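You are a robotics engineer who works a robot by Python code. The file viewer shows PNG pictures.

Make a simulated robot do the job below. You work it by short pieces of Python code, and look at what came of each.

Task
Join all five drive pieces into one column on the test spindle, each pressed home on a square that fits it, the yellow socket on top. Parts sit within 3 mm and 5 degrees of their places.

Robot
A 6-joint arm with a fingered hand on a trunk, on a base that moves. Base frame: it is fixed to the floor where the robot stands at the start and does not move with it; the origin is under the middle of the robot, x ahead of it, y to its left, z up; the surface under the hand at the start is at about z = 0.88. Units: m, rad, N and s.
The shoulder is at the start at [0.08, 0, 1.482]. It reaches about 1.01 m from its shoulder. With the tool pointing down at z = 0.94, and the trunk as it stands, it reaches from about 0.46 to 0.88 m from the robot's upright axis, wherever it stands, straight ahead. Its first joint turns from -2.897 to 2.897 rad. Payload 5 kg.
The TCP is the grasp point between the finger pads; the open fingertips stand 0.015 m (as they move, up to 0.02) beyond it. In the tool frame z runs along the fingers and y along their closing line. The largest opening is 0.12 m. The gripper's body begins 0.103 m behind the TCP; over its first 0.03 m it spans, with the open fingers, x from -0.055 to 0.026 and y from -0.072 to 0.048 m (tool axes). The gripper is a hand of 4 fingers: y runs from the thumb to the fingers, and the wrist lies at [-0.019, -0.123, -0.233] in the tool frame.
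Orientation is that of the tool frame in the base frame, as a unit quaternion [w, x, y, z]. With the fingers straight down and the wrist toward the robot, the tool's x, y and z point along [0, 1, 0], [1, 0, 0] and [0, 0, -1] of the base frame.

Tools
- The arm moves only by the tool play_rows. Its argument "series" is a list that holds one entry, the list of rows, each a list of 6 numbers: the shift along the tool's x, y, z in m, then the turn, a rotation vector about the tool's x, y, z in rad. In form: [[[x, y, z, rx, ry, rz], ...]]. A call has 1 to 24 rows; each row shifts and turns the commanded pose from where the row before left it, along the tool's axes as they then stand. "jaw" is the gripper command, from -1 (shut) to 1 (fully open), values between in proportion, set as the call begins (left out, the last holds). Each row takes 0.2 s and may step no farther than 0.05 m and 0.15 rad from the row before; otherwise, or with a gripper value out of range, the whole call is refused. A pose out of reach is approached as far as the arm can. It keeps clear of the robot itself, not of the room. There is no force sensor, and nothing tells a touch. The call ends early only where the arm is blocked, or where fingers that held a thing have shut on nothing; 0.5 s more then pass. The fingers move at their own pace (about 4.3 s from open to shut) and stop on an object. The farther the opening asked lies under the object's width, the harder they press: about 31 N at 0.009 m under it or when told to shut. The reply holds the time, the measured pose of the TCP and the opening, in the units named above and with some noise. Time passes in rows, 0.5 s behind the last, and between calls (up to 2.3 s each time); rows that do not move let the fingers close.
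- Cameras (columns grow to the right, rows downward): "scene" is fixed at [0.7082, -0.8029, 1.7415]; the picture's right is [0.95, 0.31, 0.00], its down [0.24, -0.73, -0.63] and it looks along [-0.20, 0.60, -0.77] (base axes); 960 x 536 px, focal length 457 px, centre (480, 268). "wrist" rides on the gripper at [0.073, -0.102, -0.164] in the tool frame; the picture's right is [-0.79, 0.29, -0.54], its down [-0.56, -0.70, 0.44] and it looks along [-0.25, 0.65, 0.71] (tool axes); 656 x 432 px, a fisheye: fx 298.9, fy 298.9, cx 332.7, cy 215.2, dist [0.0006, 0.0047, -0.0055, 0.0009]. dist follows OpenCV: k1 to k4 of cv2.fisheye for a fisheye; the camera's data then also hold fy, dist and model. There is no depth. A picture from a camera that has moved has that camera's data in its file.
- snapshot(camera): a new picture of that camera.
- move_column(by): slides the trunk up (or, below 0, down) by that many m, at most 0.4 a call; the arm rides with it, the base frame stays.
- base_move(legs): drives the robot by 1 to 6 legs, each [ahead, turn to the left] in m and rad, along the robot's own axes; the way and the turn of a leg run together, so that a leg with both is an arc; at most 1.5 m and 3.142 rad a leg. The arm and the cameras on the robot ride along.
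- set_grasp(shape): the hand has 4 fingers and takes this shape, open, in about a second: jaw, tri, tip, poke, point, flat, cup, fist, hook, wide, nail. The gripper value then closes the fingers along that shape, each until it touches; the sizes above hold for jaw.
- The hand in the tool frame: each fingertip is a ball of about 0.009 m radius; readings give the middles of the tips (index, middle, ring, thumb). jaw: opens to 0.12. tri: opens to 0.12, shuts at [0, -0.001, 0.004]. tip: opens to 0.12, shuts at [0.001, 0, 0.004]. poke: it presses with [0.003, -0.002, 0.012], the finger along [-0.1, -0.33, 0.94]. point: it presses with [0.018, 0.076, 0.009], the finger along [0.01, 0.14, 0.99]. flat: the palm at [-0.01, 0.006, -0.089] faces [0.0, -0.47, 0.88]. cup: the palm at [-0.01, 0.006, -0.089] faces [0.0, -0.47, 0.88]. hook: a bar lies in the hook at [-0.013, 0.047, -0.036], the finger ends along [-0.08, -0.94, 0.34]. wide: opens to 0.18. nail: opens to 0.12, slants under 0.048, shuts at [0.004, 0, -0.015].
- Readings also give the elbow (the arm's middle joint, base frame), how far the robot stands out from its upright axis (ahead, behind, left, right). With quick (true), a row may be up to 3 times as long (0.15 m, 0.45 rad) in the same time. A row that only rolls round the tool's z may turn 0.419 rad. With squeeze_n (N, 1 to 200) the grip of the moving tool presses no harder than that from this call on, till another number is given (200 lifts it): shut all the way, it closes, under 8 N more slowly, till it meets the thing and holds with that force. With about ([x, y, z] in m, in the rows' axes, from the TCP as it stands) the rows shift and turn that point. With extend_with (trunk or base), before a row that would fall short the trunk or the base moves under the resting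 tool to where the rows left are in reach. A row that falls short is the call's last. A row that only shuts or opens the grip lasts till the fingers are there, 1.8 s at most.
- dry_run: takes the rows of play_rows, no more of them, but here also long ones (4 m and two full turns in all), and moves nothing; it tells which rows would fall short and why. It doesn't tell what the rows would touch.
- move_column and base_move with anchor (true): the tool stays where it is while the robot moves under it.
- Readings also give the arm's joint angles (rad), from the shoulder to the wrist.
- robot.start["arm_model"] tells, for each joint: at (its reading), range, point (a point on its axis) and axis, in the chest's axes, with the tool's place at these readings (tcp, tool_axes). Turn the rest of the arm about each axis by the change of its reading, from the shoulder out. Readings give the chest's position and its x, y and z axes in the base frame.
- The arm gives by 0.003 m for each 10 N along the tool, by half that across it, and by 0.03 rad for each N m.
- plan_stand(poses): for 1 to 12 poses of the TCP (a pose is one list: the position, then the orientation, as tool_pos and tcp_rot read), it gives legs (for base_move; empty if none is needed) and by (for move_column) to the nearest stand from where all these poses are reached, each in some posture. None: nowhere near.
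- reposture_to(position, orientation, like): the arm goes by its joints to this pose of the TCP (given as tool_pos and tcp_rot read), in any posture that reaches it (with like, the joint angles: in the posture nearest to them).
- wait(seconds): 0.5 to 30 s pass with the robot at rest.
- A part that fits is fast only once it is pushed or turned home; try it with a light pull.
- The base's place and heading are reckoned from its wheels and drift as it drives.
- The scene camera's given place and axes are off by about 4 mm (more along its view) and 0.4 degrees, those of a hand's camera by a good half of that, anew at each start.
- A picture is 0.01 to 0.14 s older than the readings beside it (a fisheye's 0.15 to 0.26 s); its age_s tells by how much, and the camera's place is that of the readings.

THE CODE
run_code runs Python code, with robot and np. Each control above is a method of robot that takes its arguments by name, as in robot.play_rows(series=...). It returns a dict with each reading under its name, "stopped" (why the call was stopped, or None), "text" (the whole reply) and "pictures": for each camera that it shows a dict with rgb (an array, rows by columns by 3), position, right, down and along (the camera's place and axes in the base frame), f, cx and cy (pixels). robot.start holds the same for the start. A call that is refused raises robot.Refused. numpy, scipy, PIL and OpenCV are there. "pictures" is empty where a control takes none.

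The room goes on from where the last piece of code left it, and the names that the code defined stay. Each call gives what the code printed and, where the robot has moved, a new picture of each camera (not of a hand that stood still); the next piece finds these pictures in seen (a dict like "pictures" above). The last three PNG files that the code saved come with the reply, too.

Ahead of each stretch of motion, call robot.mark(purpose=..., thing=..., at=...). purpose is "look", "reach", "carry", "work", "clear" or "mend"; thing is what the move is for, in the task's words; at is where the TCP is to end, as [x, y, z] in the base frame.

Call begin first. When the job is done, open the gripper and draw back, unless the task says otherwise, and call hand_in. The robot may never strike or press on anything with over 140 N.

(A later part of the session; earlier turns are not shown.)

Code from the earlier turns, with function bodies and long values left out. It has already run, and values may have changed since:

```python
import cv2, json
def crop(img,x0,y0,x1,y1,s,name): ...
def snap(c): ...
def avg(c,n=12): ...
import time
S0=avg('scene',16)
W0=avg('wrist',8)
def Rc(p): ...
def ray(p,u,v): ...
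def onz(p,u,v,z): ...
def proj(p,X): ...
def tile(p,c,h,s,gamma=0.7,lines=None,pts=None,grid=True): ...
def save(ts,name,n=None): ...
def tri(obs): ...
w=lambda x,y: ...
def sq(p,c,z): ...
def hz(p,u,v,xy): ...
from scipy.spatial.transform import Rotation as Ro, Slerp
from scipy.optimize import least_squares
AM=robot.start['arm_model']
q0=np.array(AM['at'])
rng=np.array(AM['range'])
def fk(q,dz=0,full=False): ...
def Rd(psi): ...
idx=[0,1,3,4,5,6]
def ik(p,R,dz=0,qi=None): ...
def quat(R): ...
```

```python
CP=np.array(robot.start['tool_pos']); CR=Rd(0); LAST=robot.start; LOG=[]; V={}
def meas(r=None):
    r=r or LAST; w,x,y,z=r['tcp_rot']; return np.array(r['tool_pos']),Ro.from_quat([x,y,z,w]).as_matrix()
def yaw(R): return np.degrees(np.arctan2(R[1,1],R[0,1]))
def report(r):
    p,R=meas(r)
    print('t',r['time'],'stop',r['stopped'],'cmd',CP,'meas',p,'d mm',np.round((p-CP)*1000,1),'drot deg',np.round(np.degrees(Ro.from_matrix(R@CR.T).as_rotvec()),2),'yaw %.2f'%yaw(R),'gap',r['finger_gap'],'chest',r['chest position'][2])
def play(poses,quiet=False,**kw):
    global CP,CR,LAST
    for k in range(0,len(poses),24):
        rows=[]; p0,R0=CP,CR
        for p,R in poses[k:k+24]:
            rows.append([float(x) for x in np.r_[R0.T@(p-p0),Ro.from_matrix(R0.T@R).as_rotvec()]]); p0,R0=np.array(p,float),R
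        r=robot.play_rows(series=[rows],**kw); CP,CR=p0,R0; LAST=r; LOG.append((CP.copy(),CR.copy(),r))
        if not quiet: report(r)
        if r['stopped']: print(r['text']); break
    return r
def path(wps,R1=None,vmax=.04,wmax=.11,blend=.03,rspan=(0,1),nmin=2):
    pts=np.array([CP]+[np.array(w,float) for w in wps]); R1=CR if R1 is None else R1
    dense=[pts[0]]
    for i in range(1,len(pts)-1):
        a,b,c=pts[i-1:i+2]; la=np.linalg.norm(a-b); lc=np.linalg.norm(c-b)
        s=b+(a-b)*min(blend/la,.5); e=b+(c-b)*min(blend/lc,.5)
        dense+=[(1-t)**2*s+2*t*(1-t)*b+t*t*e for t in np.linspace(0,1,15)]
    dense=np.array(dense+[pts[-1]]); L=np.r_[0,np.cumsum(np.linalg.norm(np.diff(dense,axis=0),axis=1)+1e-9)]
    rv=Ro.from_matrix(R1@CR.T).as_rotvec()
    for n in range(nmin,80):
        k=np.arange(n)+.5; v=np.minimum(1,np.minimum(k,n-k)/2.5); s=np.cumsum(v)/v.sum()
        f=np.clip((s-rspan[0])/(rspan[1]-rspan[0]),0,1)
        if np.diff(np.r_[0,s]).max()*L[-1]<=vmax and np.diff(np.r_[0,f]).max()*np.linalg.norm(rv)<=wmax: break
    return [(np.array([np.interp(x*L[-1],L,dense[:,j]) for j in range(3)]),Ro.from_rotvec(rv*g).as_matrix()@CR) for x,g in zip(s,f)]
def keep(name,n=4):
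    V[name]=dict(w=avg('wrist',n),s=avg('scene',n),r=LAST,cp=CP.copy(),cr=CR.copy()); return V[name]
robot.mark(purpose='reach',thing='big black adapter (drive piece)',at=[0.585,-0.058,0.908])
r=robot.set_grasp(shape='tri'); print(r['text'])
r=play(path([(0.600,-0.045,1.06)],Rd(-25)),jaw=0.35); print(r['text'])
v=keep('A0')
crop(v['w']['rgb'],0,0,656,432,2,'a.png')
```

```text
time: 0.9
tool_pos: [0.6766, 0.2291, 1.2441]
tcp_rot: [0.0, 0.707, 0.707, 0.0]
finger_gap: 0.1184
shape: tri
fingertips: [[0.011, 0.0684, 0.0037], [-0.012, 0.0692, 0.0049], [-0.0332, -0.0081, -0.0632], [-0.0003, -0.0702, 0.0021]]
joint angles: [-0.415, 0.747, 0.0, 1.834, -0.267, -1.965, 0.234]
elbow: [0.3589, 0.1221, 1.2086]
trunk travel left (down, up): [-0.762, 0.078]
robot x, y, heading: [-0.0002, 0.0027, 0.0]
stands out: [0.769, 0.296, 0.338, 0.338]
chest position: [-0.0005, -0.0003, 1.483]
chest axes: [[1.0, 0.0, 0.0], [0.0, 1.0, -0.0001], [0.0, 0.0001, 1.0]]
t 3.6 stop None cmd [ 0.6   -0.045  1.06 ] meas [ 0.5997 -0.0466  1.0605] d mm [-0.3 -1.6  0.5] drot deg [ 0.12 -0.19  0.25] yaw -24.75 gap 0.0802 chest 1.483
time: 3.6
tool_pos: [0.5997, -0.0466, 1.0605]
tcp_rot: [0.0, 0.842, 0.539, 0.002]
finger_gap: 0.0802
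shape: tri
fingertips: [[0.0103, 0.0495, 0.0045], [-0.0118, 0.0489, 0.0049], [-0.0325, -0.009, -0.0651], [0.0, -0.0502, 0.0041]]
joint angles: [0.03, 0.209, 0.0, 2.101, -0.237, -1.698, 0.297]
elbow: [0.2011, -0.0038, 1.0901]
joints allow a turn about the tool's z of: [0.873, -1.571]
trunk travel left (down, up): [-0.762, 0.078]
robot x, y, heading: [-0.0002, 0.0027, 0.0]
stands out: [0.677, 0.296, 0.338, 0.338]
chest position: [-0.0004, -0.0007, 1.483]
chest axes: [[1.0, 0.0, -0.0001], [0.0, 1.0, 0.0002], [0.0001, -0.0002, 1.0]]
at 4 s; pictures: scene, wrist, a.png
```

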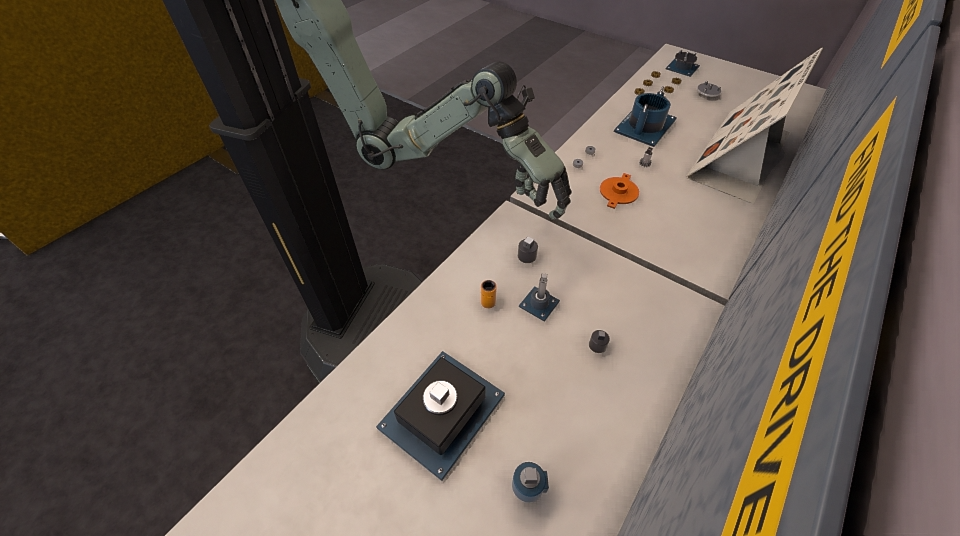

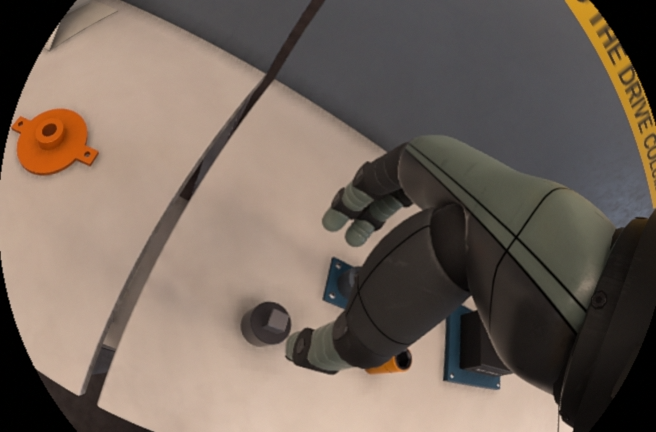

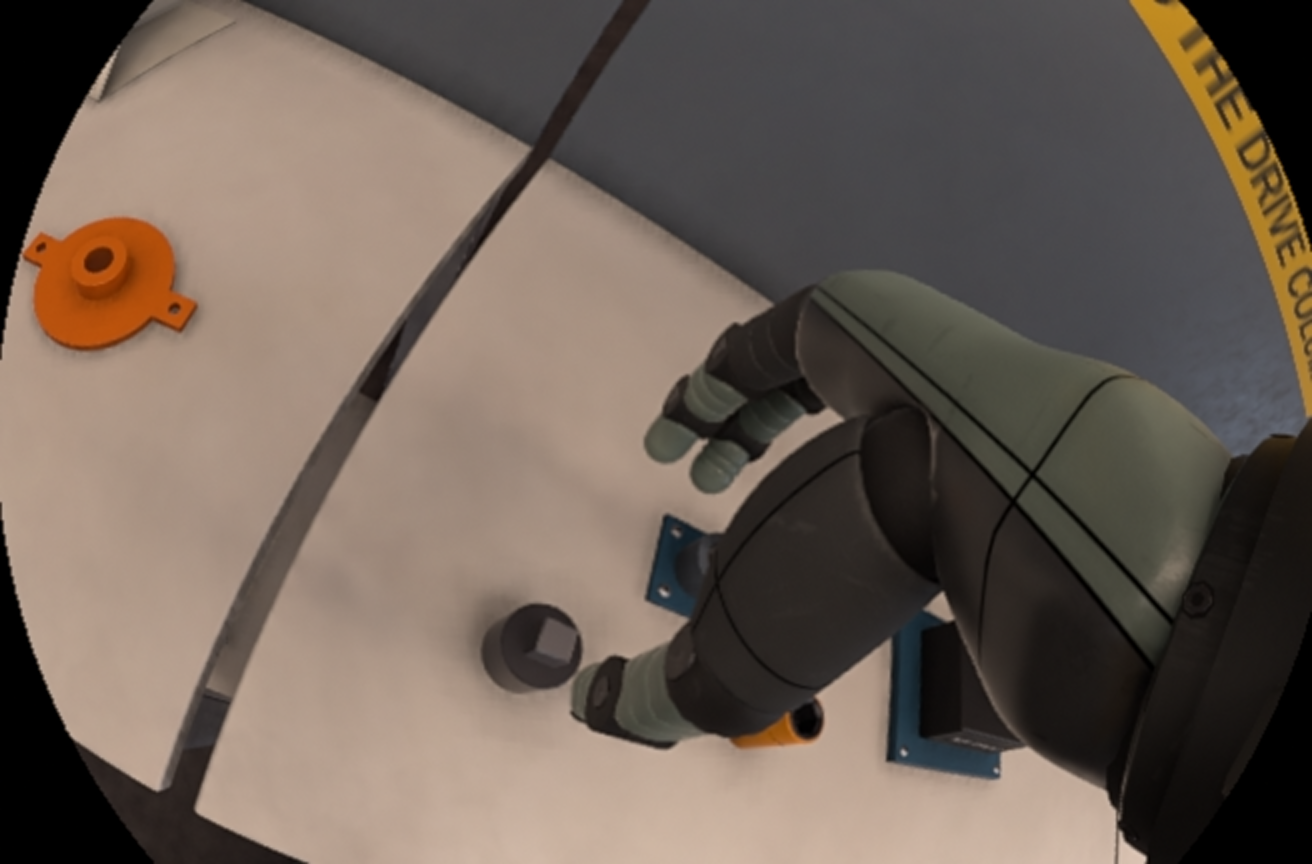

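```python
print(V['A0']['w']['position'],V['A0']['w']['along'],seen['wrist']['position'],seen['wrist']['along'])
v=keep('A0'); print(v['w']['position'],v['w']['along'],v['w']['age_s'])
for pic,r in((W0,robot.start),(LAST['pictures'].get('wrist',v['w']),LAST)):
    p,R=meas(r); print(R.T@(pic['position']-p)); print(R.T@Rc(pic))
save([tile(v['w'],(266,323),35,10),tile(v['w'],(345,285),35,10),tile(v['w'],(390,355),35,10),tile(v['w'],(475,360),35,10)],'a.png',2)
save([tile(v['s'],(535,150),90,6)],'b.png')
```

```text
[0.5377 0.0626 1.2246] [ 0.4893 -0.5008 -0.714 ] [0.5377 0.0626 1.2246] [ 0.4893 -0.5008 -0.714 ]
[0.5377 0.0626 1.2246] [ 0.4893 -0.5008 -0.714 ] 0.21
[ 0.0719 -0.1012 -0.1657]
[[-0.7899 -0.5592 -0.2518]
 [ 0.2883 -0.701   0.6523]
 [-0.5413  0.4427  0.7149]]
[ 0.0738 -0.1017 -0.1641]
[[-0.7898 -0.559  -0.2524]
 [ 0.2877 -0.701   0.6525]
 [-0.5417  0.4428  0.7145]]
at 4 s; pictures: a.png, b.png
```

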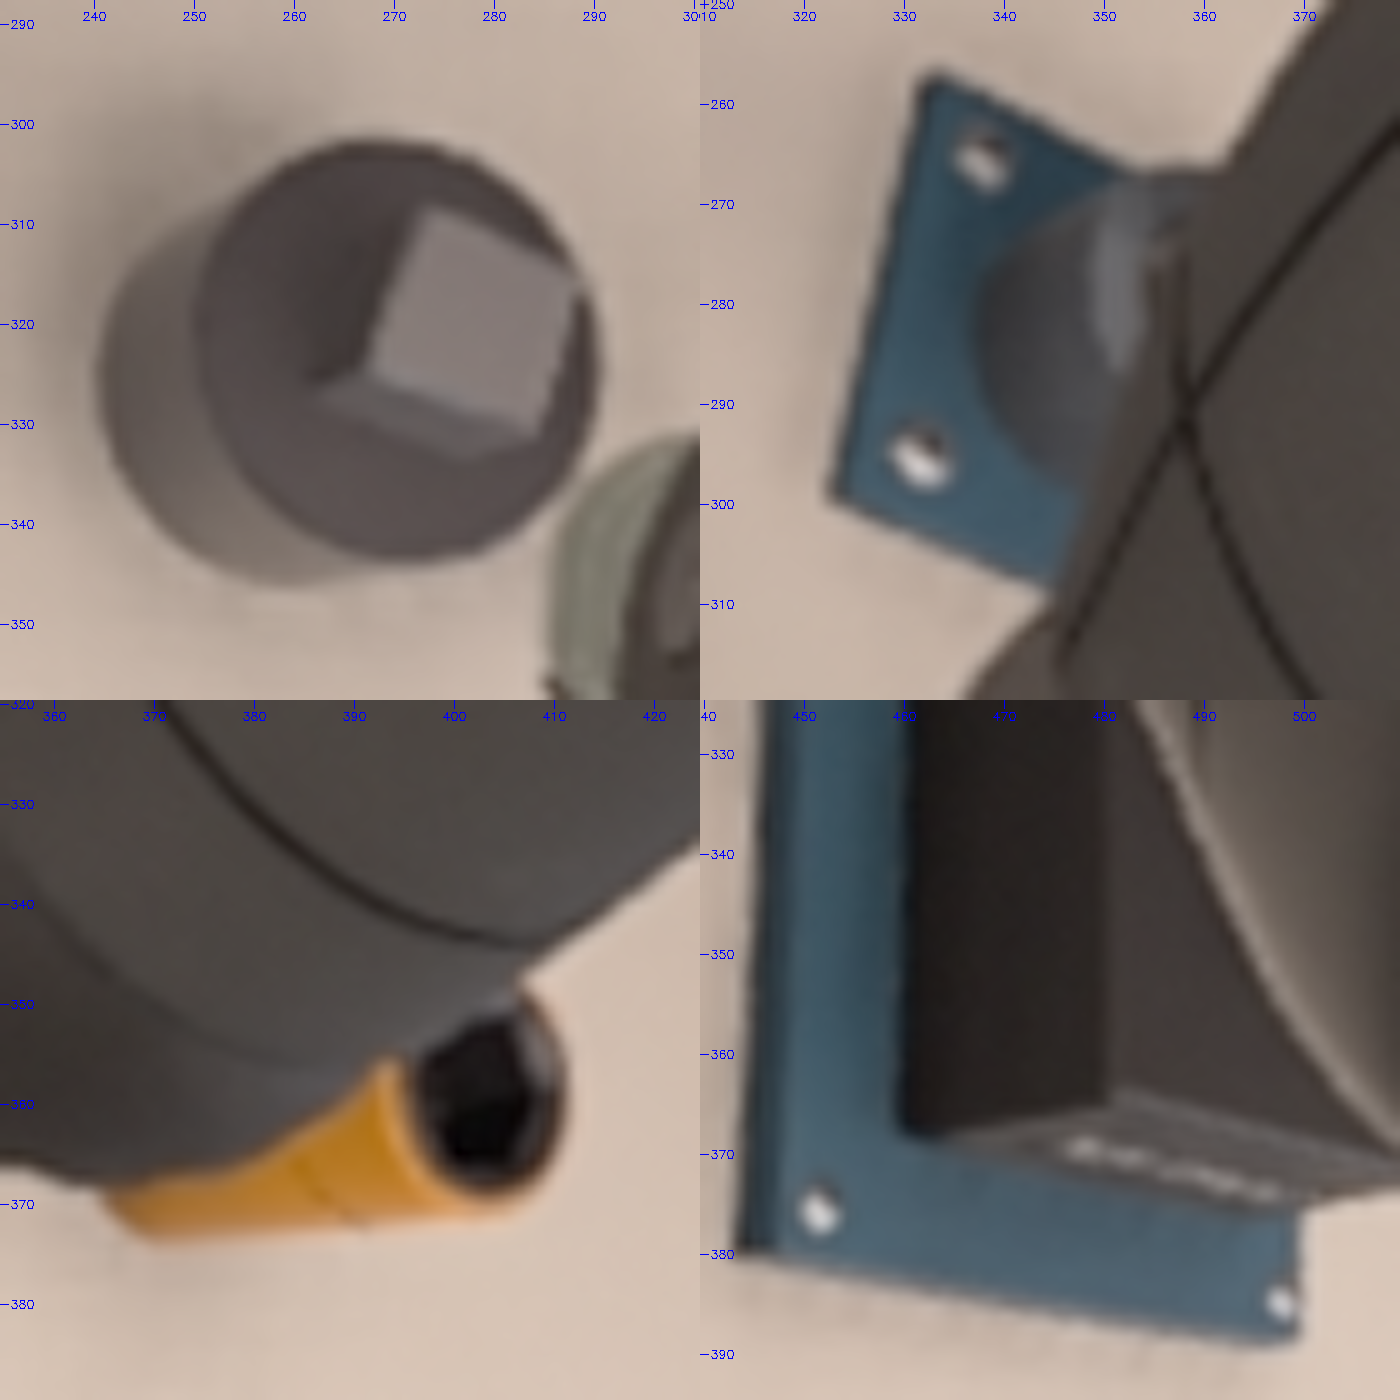

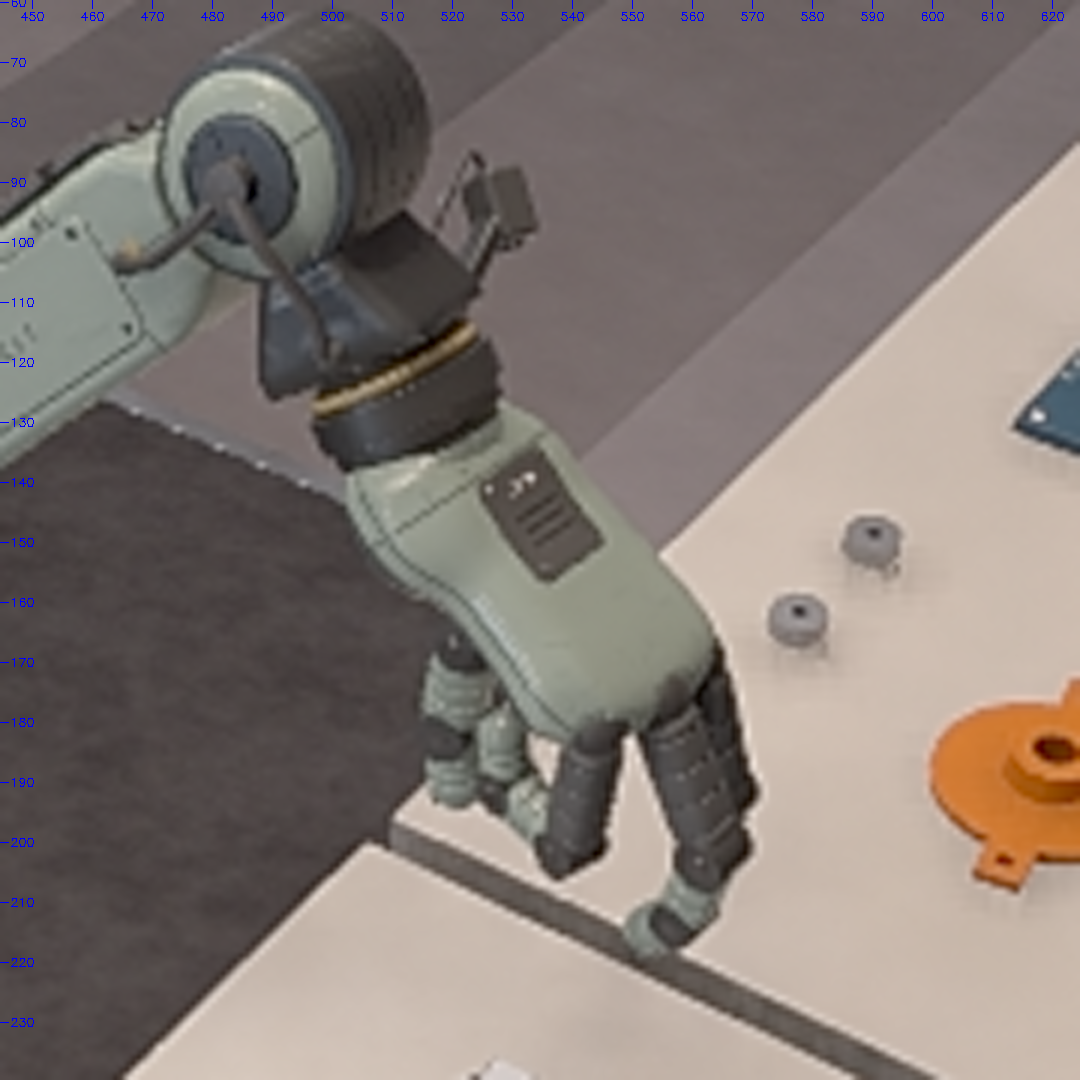

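```python
from scipy.ndimage import map_coordinates, gaussian_filter
from matplotlib.path import Path as MPath
```

```text
Traceback (most recent call last):
  File "code9", line 3, in <module>
    from matplotlib.path import Path as MPath
ModuleNotFoundError: No module named 'matplotlib'
at 4 s; pictures: none, as the robot has not moved
```

```python
from scipy.ndimage import map_coordinates, gaussian_filter
# all parameters in mm / deg
PAR={}; PRI={}
def setp(pre,sig=None,**kw):
    for k,v in kw.items():
        PAR[pre+'.'+k]=float(v)
        if sig is not None: PRI[pre+'.'+k]=(float(v),sig)
def setpose(n,x,y,z,yw=0,tx=0,ty=0): setp(n,x=x,y=y,z=z,yw=yw,tx=tx,ty=ty)
def prims(sh,g):
    G=lambda k:g(sh+'.'+k)
    if sh in'AB': return [('cyl',G('r'),0,G('h')),('box',G('s'),G('s'),G('h'),G('h')+G('l'),0,0)]
    if sh=='T': return [('cyl',G('r0'),0,G('h0')),('cyl',G('r'),G('h0'),G('h1')),('cyl',G('r2'),G('h1'),G('h')),('box',G('s'),G('s'),G('h'),G('h')+G('l'),0,0),('box',14,G('bw'),G('b0'),G('b1'),G('bx')-7,0)]
    if sh=='E': return [('cyl',G('r0'),0,G('h0')),('cyl',G('r'),G('h0'),G('h')),('box',G('s'),G('s'),G('h'),G('h')+G('l'),0,0)]
    if sh=='Y': return [('cyl',G('r'),0,G('h'))]
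    if sh=='H': return [('box',G('a'),G('a'),0,G('t'),0,0),('cyl',G('r'),G('t'),G('h'))]
    if sh=='S': return [('box',G('a'),G('b'),0,G('t'),0,0),('box',G('c'),G('d'),G('t'),G('h0'),0,0),('cyl',G('r'),G('h0'),G('h')),('box',G('s'),G('s'),G('h'),G('h')+G('l'),0,0)]
def opose(n,g):
    R=Ro.from_rotvec(np.radians([g(n+'.tx'),g(n+'.ty'),0])).as_matrix()@Ro.from_rotvec([0,0,np.radians(g(n+'.yw'))]).as_matrix()
    return np.array([g(n+'.x'),g(n+'.y'),g(n+'.z')+g('tab.z')]),R
VW={}
SIX=['x','y','z','a','b','c']
def addview(n,pic,objs,mask=(),sp=1.0,sr=.06):
    VW[n]=dict(pic=pic,objs=objs,mask=[np.array(m,np.float32) for m in mask],R=Rc(pic),wr=pic.get('model')=='fisheye',img=gaussian_filter(pic['rgb'].astype(float),(.5,.5,0)))
    if VW[n]['wr']: setp('v'+n,sp,x=0,y=0,z=0); setp('v'+n,sr,a=0,b=0,c=0)
def cam(n,g=None):
    g=g or PAR.__getitem__; v=VW[n]; R=v['R']; p=v['pic']['position']*1000
    m='cw' if v['wr'] else 'cs'; d=np.array([g(m+'.'+k) for k in SIX])
    p=p+R@d[:3]; R=R@Ro.from_rotvec(np.radians(d[3:])).as_matrix()
    if v['wr']:
        d=np.array([g('v'+n+'.'+k) for k in SIX]); p=p+d[:3]; R=Ro.from_rotvec(np.radians(d[3:])).as_matrix()@R
    return p,R,v['pic']
def pj(c,X):
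    p=c[2]; q=(np.asarray(X,float)-c[0])@c[1]; o=PAR['pp.o']
    if p.get('model')=='fisheye':
        r=np.hypot(q[...,0],q[...,1]); th=np.arctan2(r,q[...,2]); k=p['dist']
        td=th*(1+k[0]*th**2+k[1]*th**4+k[2]*th**6+k[3]*th**8)
        return np.stack([p['cx']+o+p['f']*td*q[...,0]/r,p['cy']+o+p['fy']*td*q[...,1]/r],-1)
    return np.stack([p['cx']+o+p['f']*q[...,0]/q[...,2],p['cy']+o+p['f']*q[...,1]/q[...,2]],-1)
def campic(n):
    p,R,pic=cam(n); q=dict(pic); q.update(position=p,right=R[:,0],down=R[:,1],along=R[:,2],cx=pic['cx']+PAR['pp.o'],cy=pic['cy']+PAR['pp.o']); return q
CN=np.array([[1,1],[-1,1],[-1,-1],[1,-1],[1,1]])*.5
def edgepts(pr,e,t,cl):
    if pr[0]=='cyl':
        _,r,z0,z1=pr
        if e in('bot','top'): return np.stack([r*np.cos(t*2*np.pi),r*np.sin(t*2*np.pi),np.full_like(t,z0 if e=='bot' else z1)],-1)
        a=np.arctan2(cl[1],cl[0])+(1 if e=='s0' else -1)*np.arccos(min(1,r/np.hypot(cl[0],cl[1])))
        return np.stack([np.full_like(t,r*np.cos(a)),np.full_like(t,r*np.sin(a)),z0+t*(z1-z0)],-1)
    _,sx,sy,z0,z1,cx,cy=pr; i=int(e[1]); c=CN*[sx,sy]+[cx,cy]
    if e[0]=='v': a=np.r_[c[i],z0]; b=np.r_[c[i],z1]
    else: z=z0 if e[0]=='b' else z1; a=np.r_[c[i],z]; b=np.r_[c[i+1],z]
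    return a+t[:,None]*(b-a)
def inside(pr,X,m=.03):
    if pr[0]=='cyl': return (np.hypot(X[...,0],X[...,1])<pr[1]-m)&(X[...,2]>pr[2]+m)&(X[...,2]<pr[3]-m)
    return (abs(X[...,0]-pr[5])<pr[1]/2-m)&(abs(X[...,1]-pr[6])<pr[2]/2-m)&(X[...,2]>pr[3]+m)&(X[...,2]<pr[4]-m)
STEP=np.r_[.3,.6,np.arange(1,30,1.),np.arange(30,330,3.)]
def samples(n,usemask=True):
    g=PAR.__getitem__; c=cam(n); v=VW[n]; out=[]
    O=[(o,)+opose(o,g)+(prims(o[0],g),) for o in v['objs']]
    for o,p,R,prs in O:
        cl=R.T@(c[0]-p)
        for i,pr in enumerate(prs):
            for e in (['bot','top','s0','s1'] if pr[0]=='cyl' else [a+str(k) for a in 'tbv' for k in range(4)]):
                L=np.linalg.norm(np.diff(pj(c,edgepts(pr,e,np.linspace(0,1,20),cl)@R.T+p),axis=0),axis=1).sum()
                if L<3.5: continue
                N=int(min(L/1.3,90 if e in('bot','top') else 25))
                t=np.arange(N)/N if e in('bot','top') else np.linspace(1.3/L,1-1.3/L,max(N-1,2))
                X=edgepts(pr,e,t,cl)@R.T+p; d=c[0]-X; d/=np.linalg.norm(d,axis=1)[:,None]
                Q=X[:,None]+d[:,None]*STEP[None,:,None]; ok=np.ones(len(t),bool)
                for o2,p2,R2,prs2 in O:
                    Ql=(Q-p2)@R2
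                    for pr2 in prs2: ok&=~inside(pr2,Ql).any(1)
                u=pj(c,X); tg=pj(c,edgepts(pr,e,t+1e-4,cl)@R.T+p)-u; tg/=np.linalg.norm(tg,axis=1)[:,None]
                H,W=v['img'].shape[:2]; ok&=(u[:,0]>4)&(u[:,1]>4)&(u[:,0]<W-5)&(u[:,1]<H-5)
                if usemask:
                    for m in v['mask']: ok&=np.array([cv2.pointPolygonTest(m,(float(a),float(b)),False)<0 for a,b in u])
                if ok.any(): out.append(dict(o=o,i=i,e=e,t=t[ok],u=u[ok],n=np.stack([-tg[ok,1],tg[ok,0]],-1)))
    return out
import re
def detect(n,rad=2.,thr=4.):
    v=VW[n]; E=[]; s=np.arange(-rad-.5,rad+.51,.1)
    for a in samples(n):
        if v.get('skip') and re.match(v['skip'],'%s:%d:%s'%(a['o'],a['i'],a['e'])): continue
        tg=a['n'][:,::-1]*[1,-1]; I=0
        for k in(-.6,0,.6):
            Q=a['u'][:,None]+a['n'][:,None]*s[None,:,None]+k*tg[:,None]
            if 'sp' not in v:
                from scipy.ndimage import spline_filter
                v['sp']=[spline_filter(v['img'][...,c]) for c in range(3)]
            I=I+np.stack([map_coordinates(v['sp'][c],[Q[...,1],Q[...,0]],order=3,prefilter=False) for c in range(3)],-1)/3
        Gm=np.linalg.norm(I[:,10:]-I[:,:-10],axis=-1); ss=s[5:-5]
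        pk=np.zeros_like(Gm,bool); pk[:,1:-1]=(Gm[:,1:-1]>=Gm[:,2:])&(Gm[:,1:-1]>Gm[:,:-2])
        sc=Gm*pk*np.exp(-.5*(ss/rad*1.3)**2); j=sc.argmax(1); gm=Gm[np.arange(len(j)),j]; ok=(sc.max(1)>0)&(gm>thr)&(gm>.4*Gm.max(1))
        if ok.any(): E.append(dict(o=a['o'],i=a['i'],e=a['e'],t=a['t'][ok],n=a['n'][ok],d=(a['u']+a['n']*ss[j][:,None])[ok],w=np.minimum(1,gm[ok]/15)))
    v['E']=E
def vres(n,g):
    c=cam(n,g); out=[]; C={}
    for a in VW[n]['E']:
        o=a['o']
        if o not in C: p,R=opose(o,g); C[o]=(p,R,prims(o[0],g),R.T@(c[0]-p))
        p,R,prs,cl=C[o]; out.append(edgepts(prs[a['i']],a['e'],a['t'],cl)@R.T+p)
    E=VW[n]['E']
    if not E: return np.zeros(0)
    return ((pj(c,np.vstack(out))-np.vstack([a['d'] for a in E]))*np.vstack([a['n'] for a in E])).sum(1)*np.concatenate([a['w'] for a in E])
def fit(views,free,rads=(3,2,1.5,1.2),sig=.5,show=True):
    keys=[k for k in PAR if any(re.fullmatch(f,k) for f in free)]
    for rad in rads:
        for n in views: detect(n,rad)
        for it in range(3):
            H=np.zeros((len(keys),)*2); b=np.zeros(len(keys)); rms={}
            for n in views:
                used=set()
                def g(k): used.add(k); return PAR[k]
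                r=vres(n,g); J=np.zeros((len(r),len(keys)))
                for j,k in enumerate(keys):
                    if k in used: PAR[k]+=.01; J[:,j]=(vres(n,PAR.__getitem__)-r)/.01; PAR[k]-=.01
                w=1/(1+(r/(.3*rad))**2)/sig**2; H+=J.T@(J*w[:,None]); b+=J.T@(w*r); rms[n]=(len(r),round(float(np.median(abs(r))),2))
            for j,k in enumerate(keys):
                m,s=PRI.get(k,(PAR[k],10.)); H[j,j]+=1/s**2; b[j]+=(PAR[k]-m)/s**2
            d=np.linalg.solve(H,-b)
            for j,k in enumerate(keys): PAR[k]+=d[j]
    sd=np.sqrt(np.diag(np.linalg.inv(H)))
    if show:
        print(rms); grp={}
        for k,s in zip(keys,sd): grp.setdefault(k.split('.')[0],[]).append('%s=%.2f(%.2f)'%(k.split('.')[1],PAR[k],s))
        for k in grp: print(' ',k,' '.join(grp[k]))
def ov(n,o,h,s,dz=25,gamma=.7,det=True,c=None):
    if c is None:
        p,R=opose(o,PAR.__getitem__); c=pj(cam(n),p+[0,0,dz])
    S=samples(n); pts=[((0,255,0),np.vstack([a['u'] for a in S]))] if S else []
    if det and VW[n].get('E'): pts.append(((255,0,0),np.vstack([a['d'] for a in VW[n]['E']])))
    return tile(VW[n]['pic'],c,h,s,gamma,pts=pts)
setp('pp',o=-.5); setp('tab',2,z=880)
setp('cs',4,x=0,y=0); setp('cs',7,z=0); setp('cs',.4,a=0,b=0,c=0); setp('cw',2,x=0,y=0,z=0); setp('cw',.25,a=0,b=0,c=0)
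setp('A',3,r=24,h=39,l=18); setp('A',.3,s=19); setp('B',3,r=19,h=30,l=15); setp('B',.3,s=12.7)
setp('T',4,r0=17,h0=26,r=26,h1=68,r2=15.5,h=76,l=18,bw=28,b0=34,b1=62,bx=30); setp('T',.3,s=19)
setp('E',3,r0=12,h0=26,r=8,h=84,l=15); setp('E',.3,s=12.7); setp('Y',3,r=16.5,h=64)
setp('H',3,a=70,t=5,r=20,h=32); setp('S',4,a=160,b=200,t=8,c=110,d=140,h0=50,r=30,h=56,l=24); setp('S',.3,s=25.4)
setpose('A0',585.5,-57.6,0,-15.5); setpose('B0',793.3,-254.7,0,12.5); setpose('T0',720,-581,0,19); setpose('E0',649,-189,5,15); setpose('H0',649,-189,0,-18); setpose('Y0',536.2,-223.3,0); setpose('S0',529,-494,0,-18)
ALL=['A0','B0','T0','E0','H0','Y0','S0']
addview('s0',S0,ALL)
addview('w0',W0,['B0','T0','E0','H0'])
addview('wA0',V['A0']['w'],['A0','H0','Y0','S0'],mask=[[(283,345),(290,329),(335,318),(348,285),(358,258),(400,205),(656,100),(656,432),(540,400),(503,368),(480,330),(463,302),(408,349),(392,356),(378,368),(365,371),(335,376),(290,365)]])
t=time.time()
POSE=lambda o,k='x|y|yw':o+r'\.(%s)'%k
fit(['s0'],[POSE('[ABTEHS]0'),POSE('Y0','x|y'),r'[ABTEHYS]\..*'],rads=(3,2,1.5)); print(time.time()-t)
save([ov('s0',o,25,9) for o in ALL[:-1]],'a.png',3); save([ov('s0','S0',70,7)],'b.png')
save([ov('wA0',o,45,6,det=False) for o in ['A0','H0','Y0','S0']],'c.png',2)
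```

```text
{'s0': (1279, 0.12)}
  A r=23.26(0.22) h=38.12(0.81) l=19.58(0.79) s=18.97(0.27)
  B r=18.67(0.18) h=31.23(0.87) l=16.58(0.96) s=12.65(0.27)
  T r0=17.00(4.00) h0=28.77(2.14) r=26.58(0.12) h1=66.97(1.97) r2=15.79(0.12) h=75.19(1.98) l=20.87(0.96) bw=27.72(0.68) b0=34.46(2.65) b1=59.81(2.30) bx=30.58(0.37) s=18.82(0.21)
  E r0=12.00(3.00) h0=26.00(3.00) r=7.79(0.26) h=83.67(2.91) l=12.40(1.12) s=12.52(0.27)
  Y r=15.66(0.21) h=65.54(0.92)
  H a=70.37(0.24) t=0.12(0.48) r=19.26(0.25) h=40.06(0.72)
  S a=162.25(0.21) b=201.75(0.21) t=-0.11(0.46) c=106.03(0.24) d=137.11(0.24) h0=55.72(0.46) r=30.42(0.11) h=64.21(0.46) l=22.26(0.68) s=24.93(0.20)
  A0 x=586.88(0.21) y=-59.72(0.57) yw=-17.05(2.46)
  B0 x=793.74(0.18) y=-257.35(0.45) yw=6.59(3.64)
  T0 x=720.80(0.09) y=-582.11(0.54) yw=19.05(0.99)
  E0 x=649.91(0.32) y=-188.97(2.38) yw=6.57(3.94)
  H0 x=649.58(0.13) y=-190.48(0.25) yw=-17.65(0.33)
  Y0 x=538.14(0.27) y=-224.80(0.54)
  S0 x=529.43(0.09) y=-494.76(0.13) yw=-17.85(0.07)
1.1782143115997314
at 4 s; pictures: a.png, b.png, c.png
```

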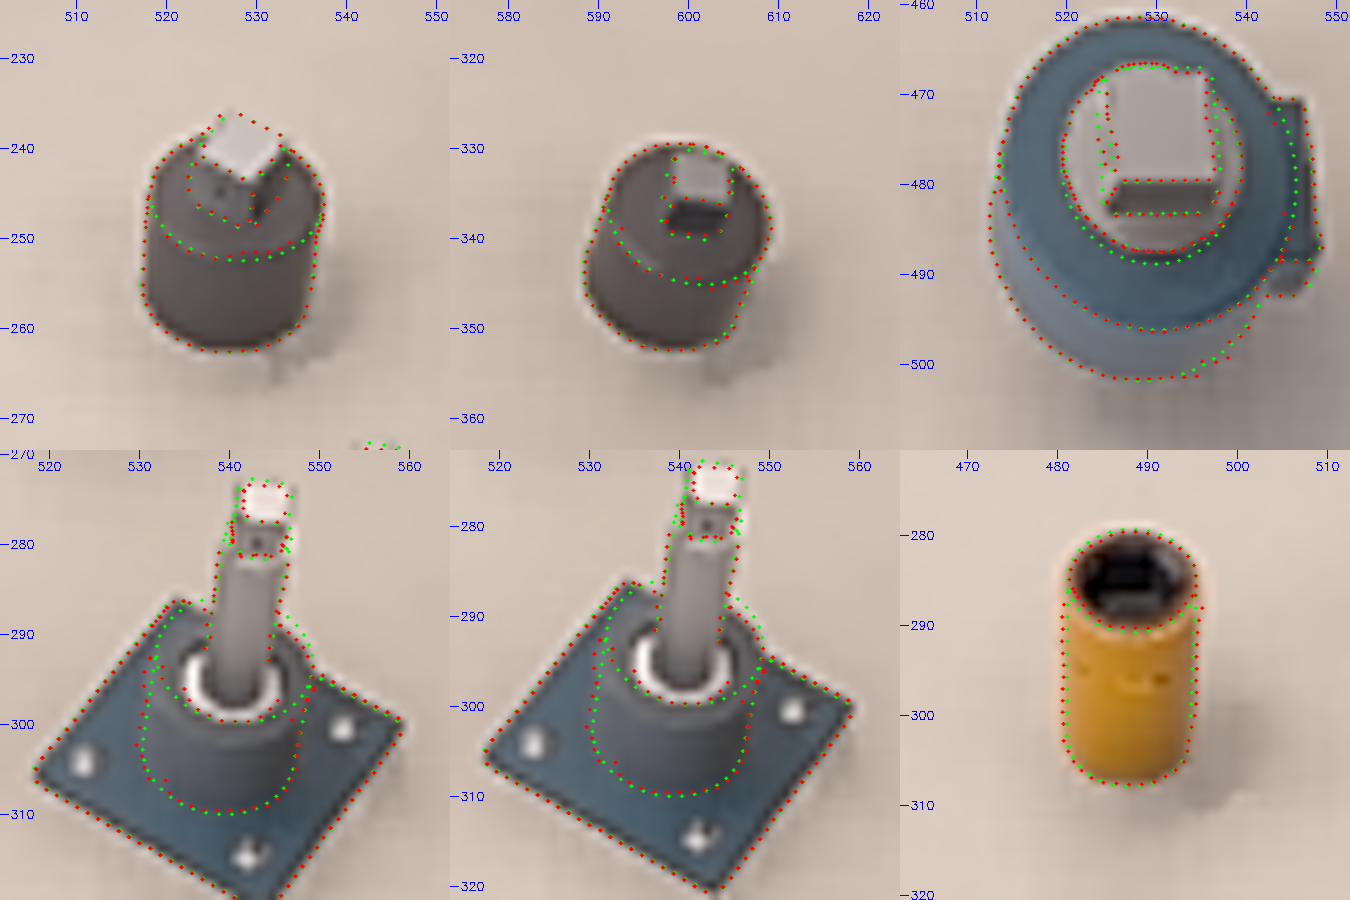

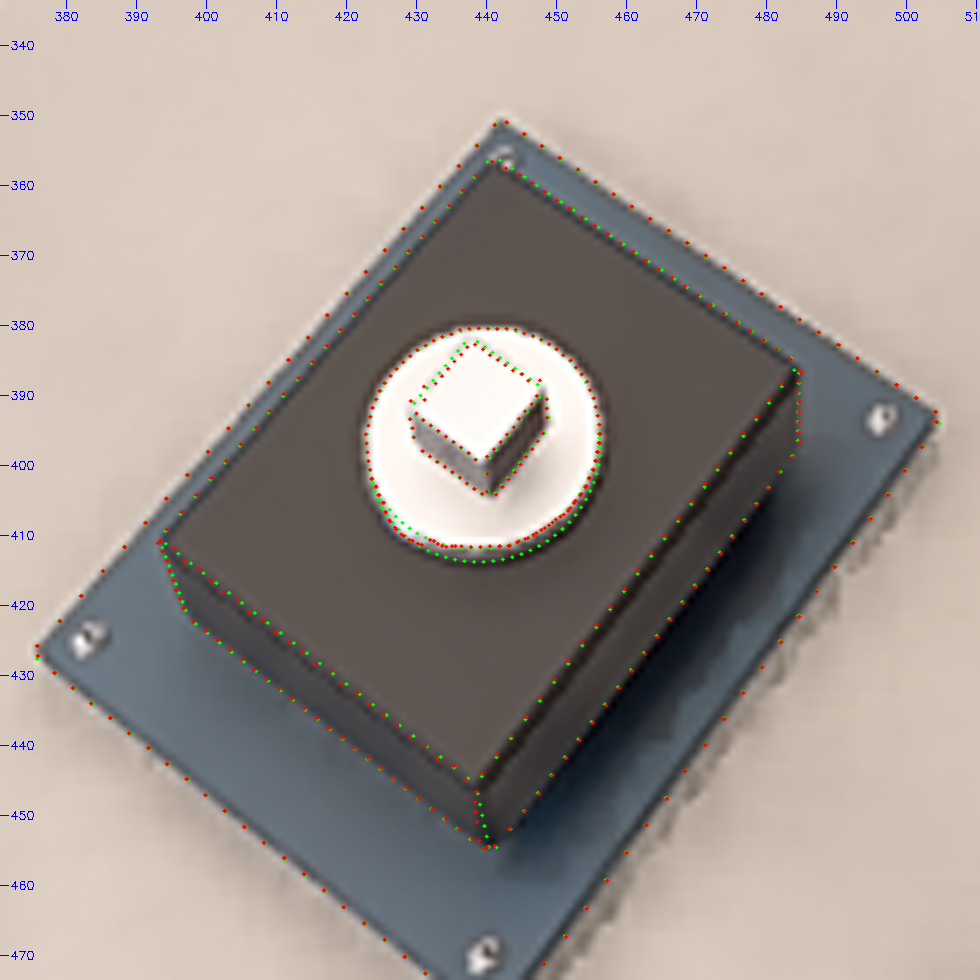

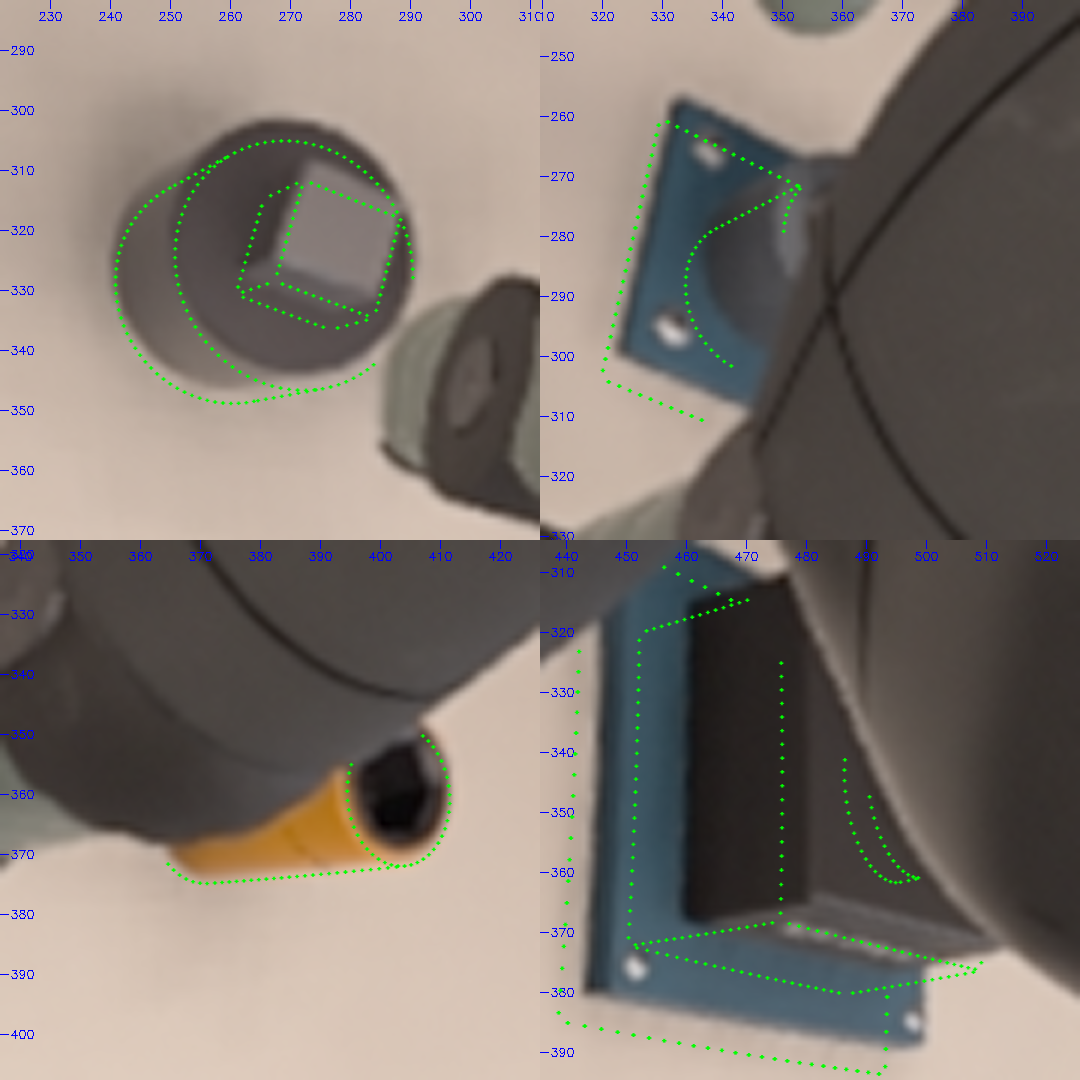

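```python
_samples0=samples
def samples(n,usemask=True):
    out=[]; g=PAR.__getitem__; c=cam(n)
    for a in _samples0(n,usemask):
        sh=a['o'][0]
        if sh in 'SH' and a['i']==0 and a['e'][0] in 'tv':
            if a['e'][0]=='v': continue
            p,R=opose(a['o'],g); cl=R.T@(c[0]-p); pr=prims(sh,g)[0]; k=int(a['e'][1]); m=(CN[k]+CN[k+1])
            if np.dot(cl[:2]-m*[pr[1]/2,pr[2]/2],m)>0: continue
        if sh=='S' and a['i']==2 and a['e']!='top': continue
        out.append(a)
    return out
setp('S',.7,t=8); setp('H',.7,t=4); setp('S',a=160,b=200)
VW['s0']['skip']=r'T0:2:bot|H0:1:top|Y0:0:top|E0:[12]:(top|b)'
PAR['cs.b']=.3
print(pj(cam('s0'),[529,-494,880])); PAR['cs.b']=0; print(pj(cam('s0'),[529,-494,880]))
# coarse start from hand-picked points
cor=[[('s0',(528.2,239.8)),('wA0',(278,319.5))],[('s0',(559.5,300)),('w0',w(441,346)),('wA0',(332,256.3))],[('s0',(534,285.7)),('w0',w(367,470)),('wA0',(323,299.5))],
[('s0',(601.5,333.2)),('w0',w(675,186))],[('s0',(544,275.3)),('w0',w(630,455))],[('s0',(530.7,473.5)),('w0',w(1038,421))],[('s0',(488.2,285)),('wA0',(403.3,358.3))],
[('s0',(442.8,356.2)),('wA0',(451.7,375.3))],[('s0',(383.3,424.8)),('wA0',(497.8,384.5))],[('s0',(621.7,185.5)),('w0',(228.2,273.7)),('wA0',(49.2,129.8))]]
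ks=['cs.'+k for k in SIX]+['cw.'+k for k in SIX]
def f(x):
    for k,v in zip(ks,x): PAR[k]=v
    r=[(PAR[k])/PRI[k][1] for k in ks]
    for c in cor: r+=list(np.ravel(tri([(campic(n),u) for n,u in c])[1])/.5)
    return r
s=least_squares(f,np.zeros(12),diff_step=None); f(s.x); print(s.x)
for c in cor: print(tri([(campic(n),u) for n,u in c]))
```

```text
[439.2331 409.1797]
[441.6419 409.1162]
[ 2.9756 -3.5742 -2.2443  0.053  -0.0761 -0.083   0.5682  1.3355  0.5867
 -0.1052  0.0001  0.124 ]
(array([587.6236, -58.0452, 943.2773]), [array([0.2211, 0.001 ]), array([0.1121, 0.5013])])
(array([ 694.0283, -167.4074,  888.9881]), [array([ 0.0916, -0.0637]), array([-0.1746, -0.1472]), array([0.3877, 0.2827])])
(array([ 628.7031, -145.9768,  888.6559]), [array([0.1113, 0.0791]), array([0.3213, 0.2521]), array([-0.6197, -0.0468])])
(array([ 794.9861, -255.2258,  933.4893]), [array([ 0.4114, -0.0047]), array([-0.0677,  0.3244])])
(array([ 651.0098, -190.8731,  991.0851]), [array([-0.267, -0.035]), array([ 0.0376, -0.2635])])
(array([ 722.8231, -579.3355,  979.8021]), [array([0.1829, 0.0317]), array([-0.0087,  0.0932])])
(array([ 538.6505, -221.5674,  948.9833]), [array([0.0044, 0.001 ]), array([0.0022, 0.0071])])
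(array([ 493.9441, -390.2102,  898.0346]), [array([-0.2186, -0.0753]), array([-0.0898, -0.242 ])])
(array([ 439.9342, -558.6665,  897.354 ]), [array([-0.2631, -0.1146]), array([-0.0936, -0.21  ])])
(array([776.3887, 260.6173, 903.4767]), [array([-0.4164,  0.0956]), array([ 0.0787, -0.4998]), array([ 0.1092, -0.1826])])
at 4 s; pictures: none, as the robot has not moved
```

```python
setp('tab',3,z=881); PAR['tab.z']=884
for o in ALL: PAR[o+'.y']+=2; PAR[o+'.x']+=.7
PAR['B0.yw']=12.5; PAR['E0.yw']=14
CAMS=[r'c[sw]\..',r'vw.*',r'tab\.z']; SHP=[r'[ABTEHYS]\..*']; P0=[POSE('[ABTEHS]0'),POSE('Y0','x|y')]
fit(['s0'],P0,rads=(2,1.5),show=False)
fit(['s0','w0','wA0'],P0+SHP+CAMS,rads=(2.5,2,1.5,1.2))
save([ov('s0',o,25,9) for o in ALL[:4]+ALL[5:]],'a.png',3); save([ov('w0',o,25,9) for o in ['B0','T0','E0']],'b.png')
save([ov('wA0',o,45,6) for o in ['A0','H0','Y0','S0']],'c.png',2)
```

```text
{'s0': (974, 0.1), 'w0': (307, 0.18), 'wA0': (480, 0.15)}
  tab z=883.07(1.97)
  cs x=3.53(2.68) y=1.95(2.39) z=-6.21(3.93) a=0.27(0.11) b=-0.11(0.11) c=-0.06(0.14)
  cw x=-0.11(1.66) y=1.30(1.66) z=0.50(1.64) a=-0.06(0.12) b=-0.09(0.13) c=0.25(0.13)
  A r=23.59(0.12) h=37.81(0.42) l=20.61(0.37) s=19.03(0.15)
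  B r=18.51(0.15) h=31.47(0.53) l=14.68(0.80) s=12.58(0.26)
  T r0=19.91(0.39) h0=28.43(0.74) r=26.69(0.14) h1=65.44(0.67) r2=15.99(0.14) h=74.30(0.74) l=20.21(0.75) bw=27.77(0.67) b0=34.66(1.91) b1=59.71(1.23) bx=30.46(0.30) s=18.96(0.21)
  E r0=12.00(3.00) h0=26.01(3.00) r=8.00(0.19) h=84.35(0.96) l=10.07(1.13) s=12.65(0.28)
  Y r=16.87(0.18) h=61.37(0.62)
  H a=68.92(0.37) t=4.27(0.39) r=20.42(0.19) h=33.95(0.46)
  S a=159.62(0.64) b=199.28(0.77) t=7.98(0.52) c=105.74(0.44) d=137.17(0.53) h0=59.76(0.53) r=30.48(0.16) h=68.73(0.64) l=22.32(0.72) s=24.97(0.21)
  A0 x=587.97(1.65) y=-57.15(1.66) yw=-18.62(0.84)
  B0 x=796.15(1.98) y=-255.80(2.02) yw=8.88(3.34)
  T0 x=723.63(2.26) y=-582.03(2.63) yw=18.57(0.72)
  E0 x=651.14(1.73) y=-186.92(1.87) yw=6.73(5.51)
  H0 x=651.58(1.75) y=-189.90(1.80) yw=-17.61(0.32)
  Y0 x=538.74(1.70) y=-221.48(1.85)
  S0 x=532.55(2.01) y=-496.70(2.39) yw=-17.77(0.17)
  vw0 x=0.44(0.87) y=0.20(0.89) z=0.11(0.89) a=-0.02(0.05) b=-0.01(0.06) c=0.03(0.05)
  vwA0 x=-0.71(0.84) y=-0.11(0.86) z=-0.36(0.86) a=0.03(0.05) b=-0.00(0.06) c=-0.04(0.05)
at 4 s; pictures: a.png, b.png, c.png
```

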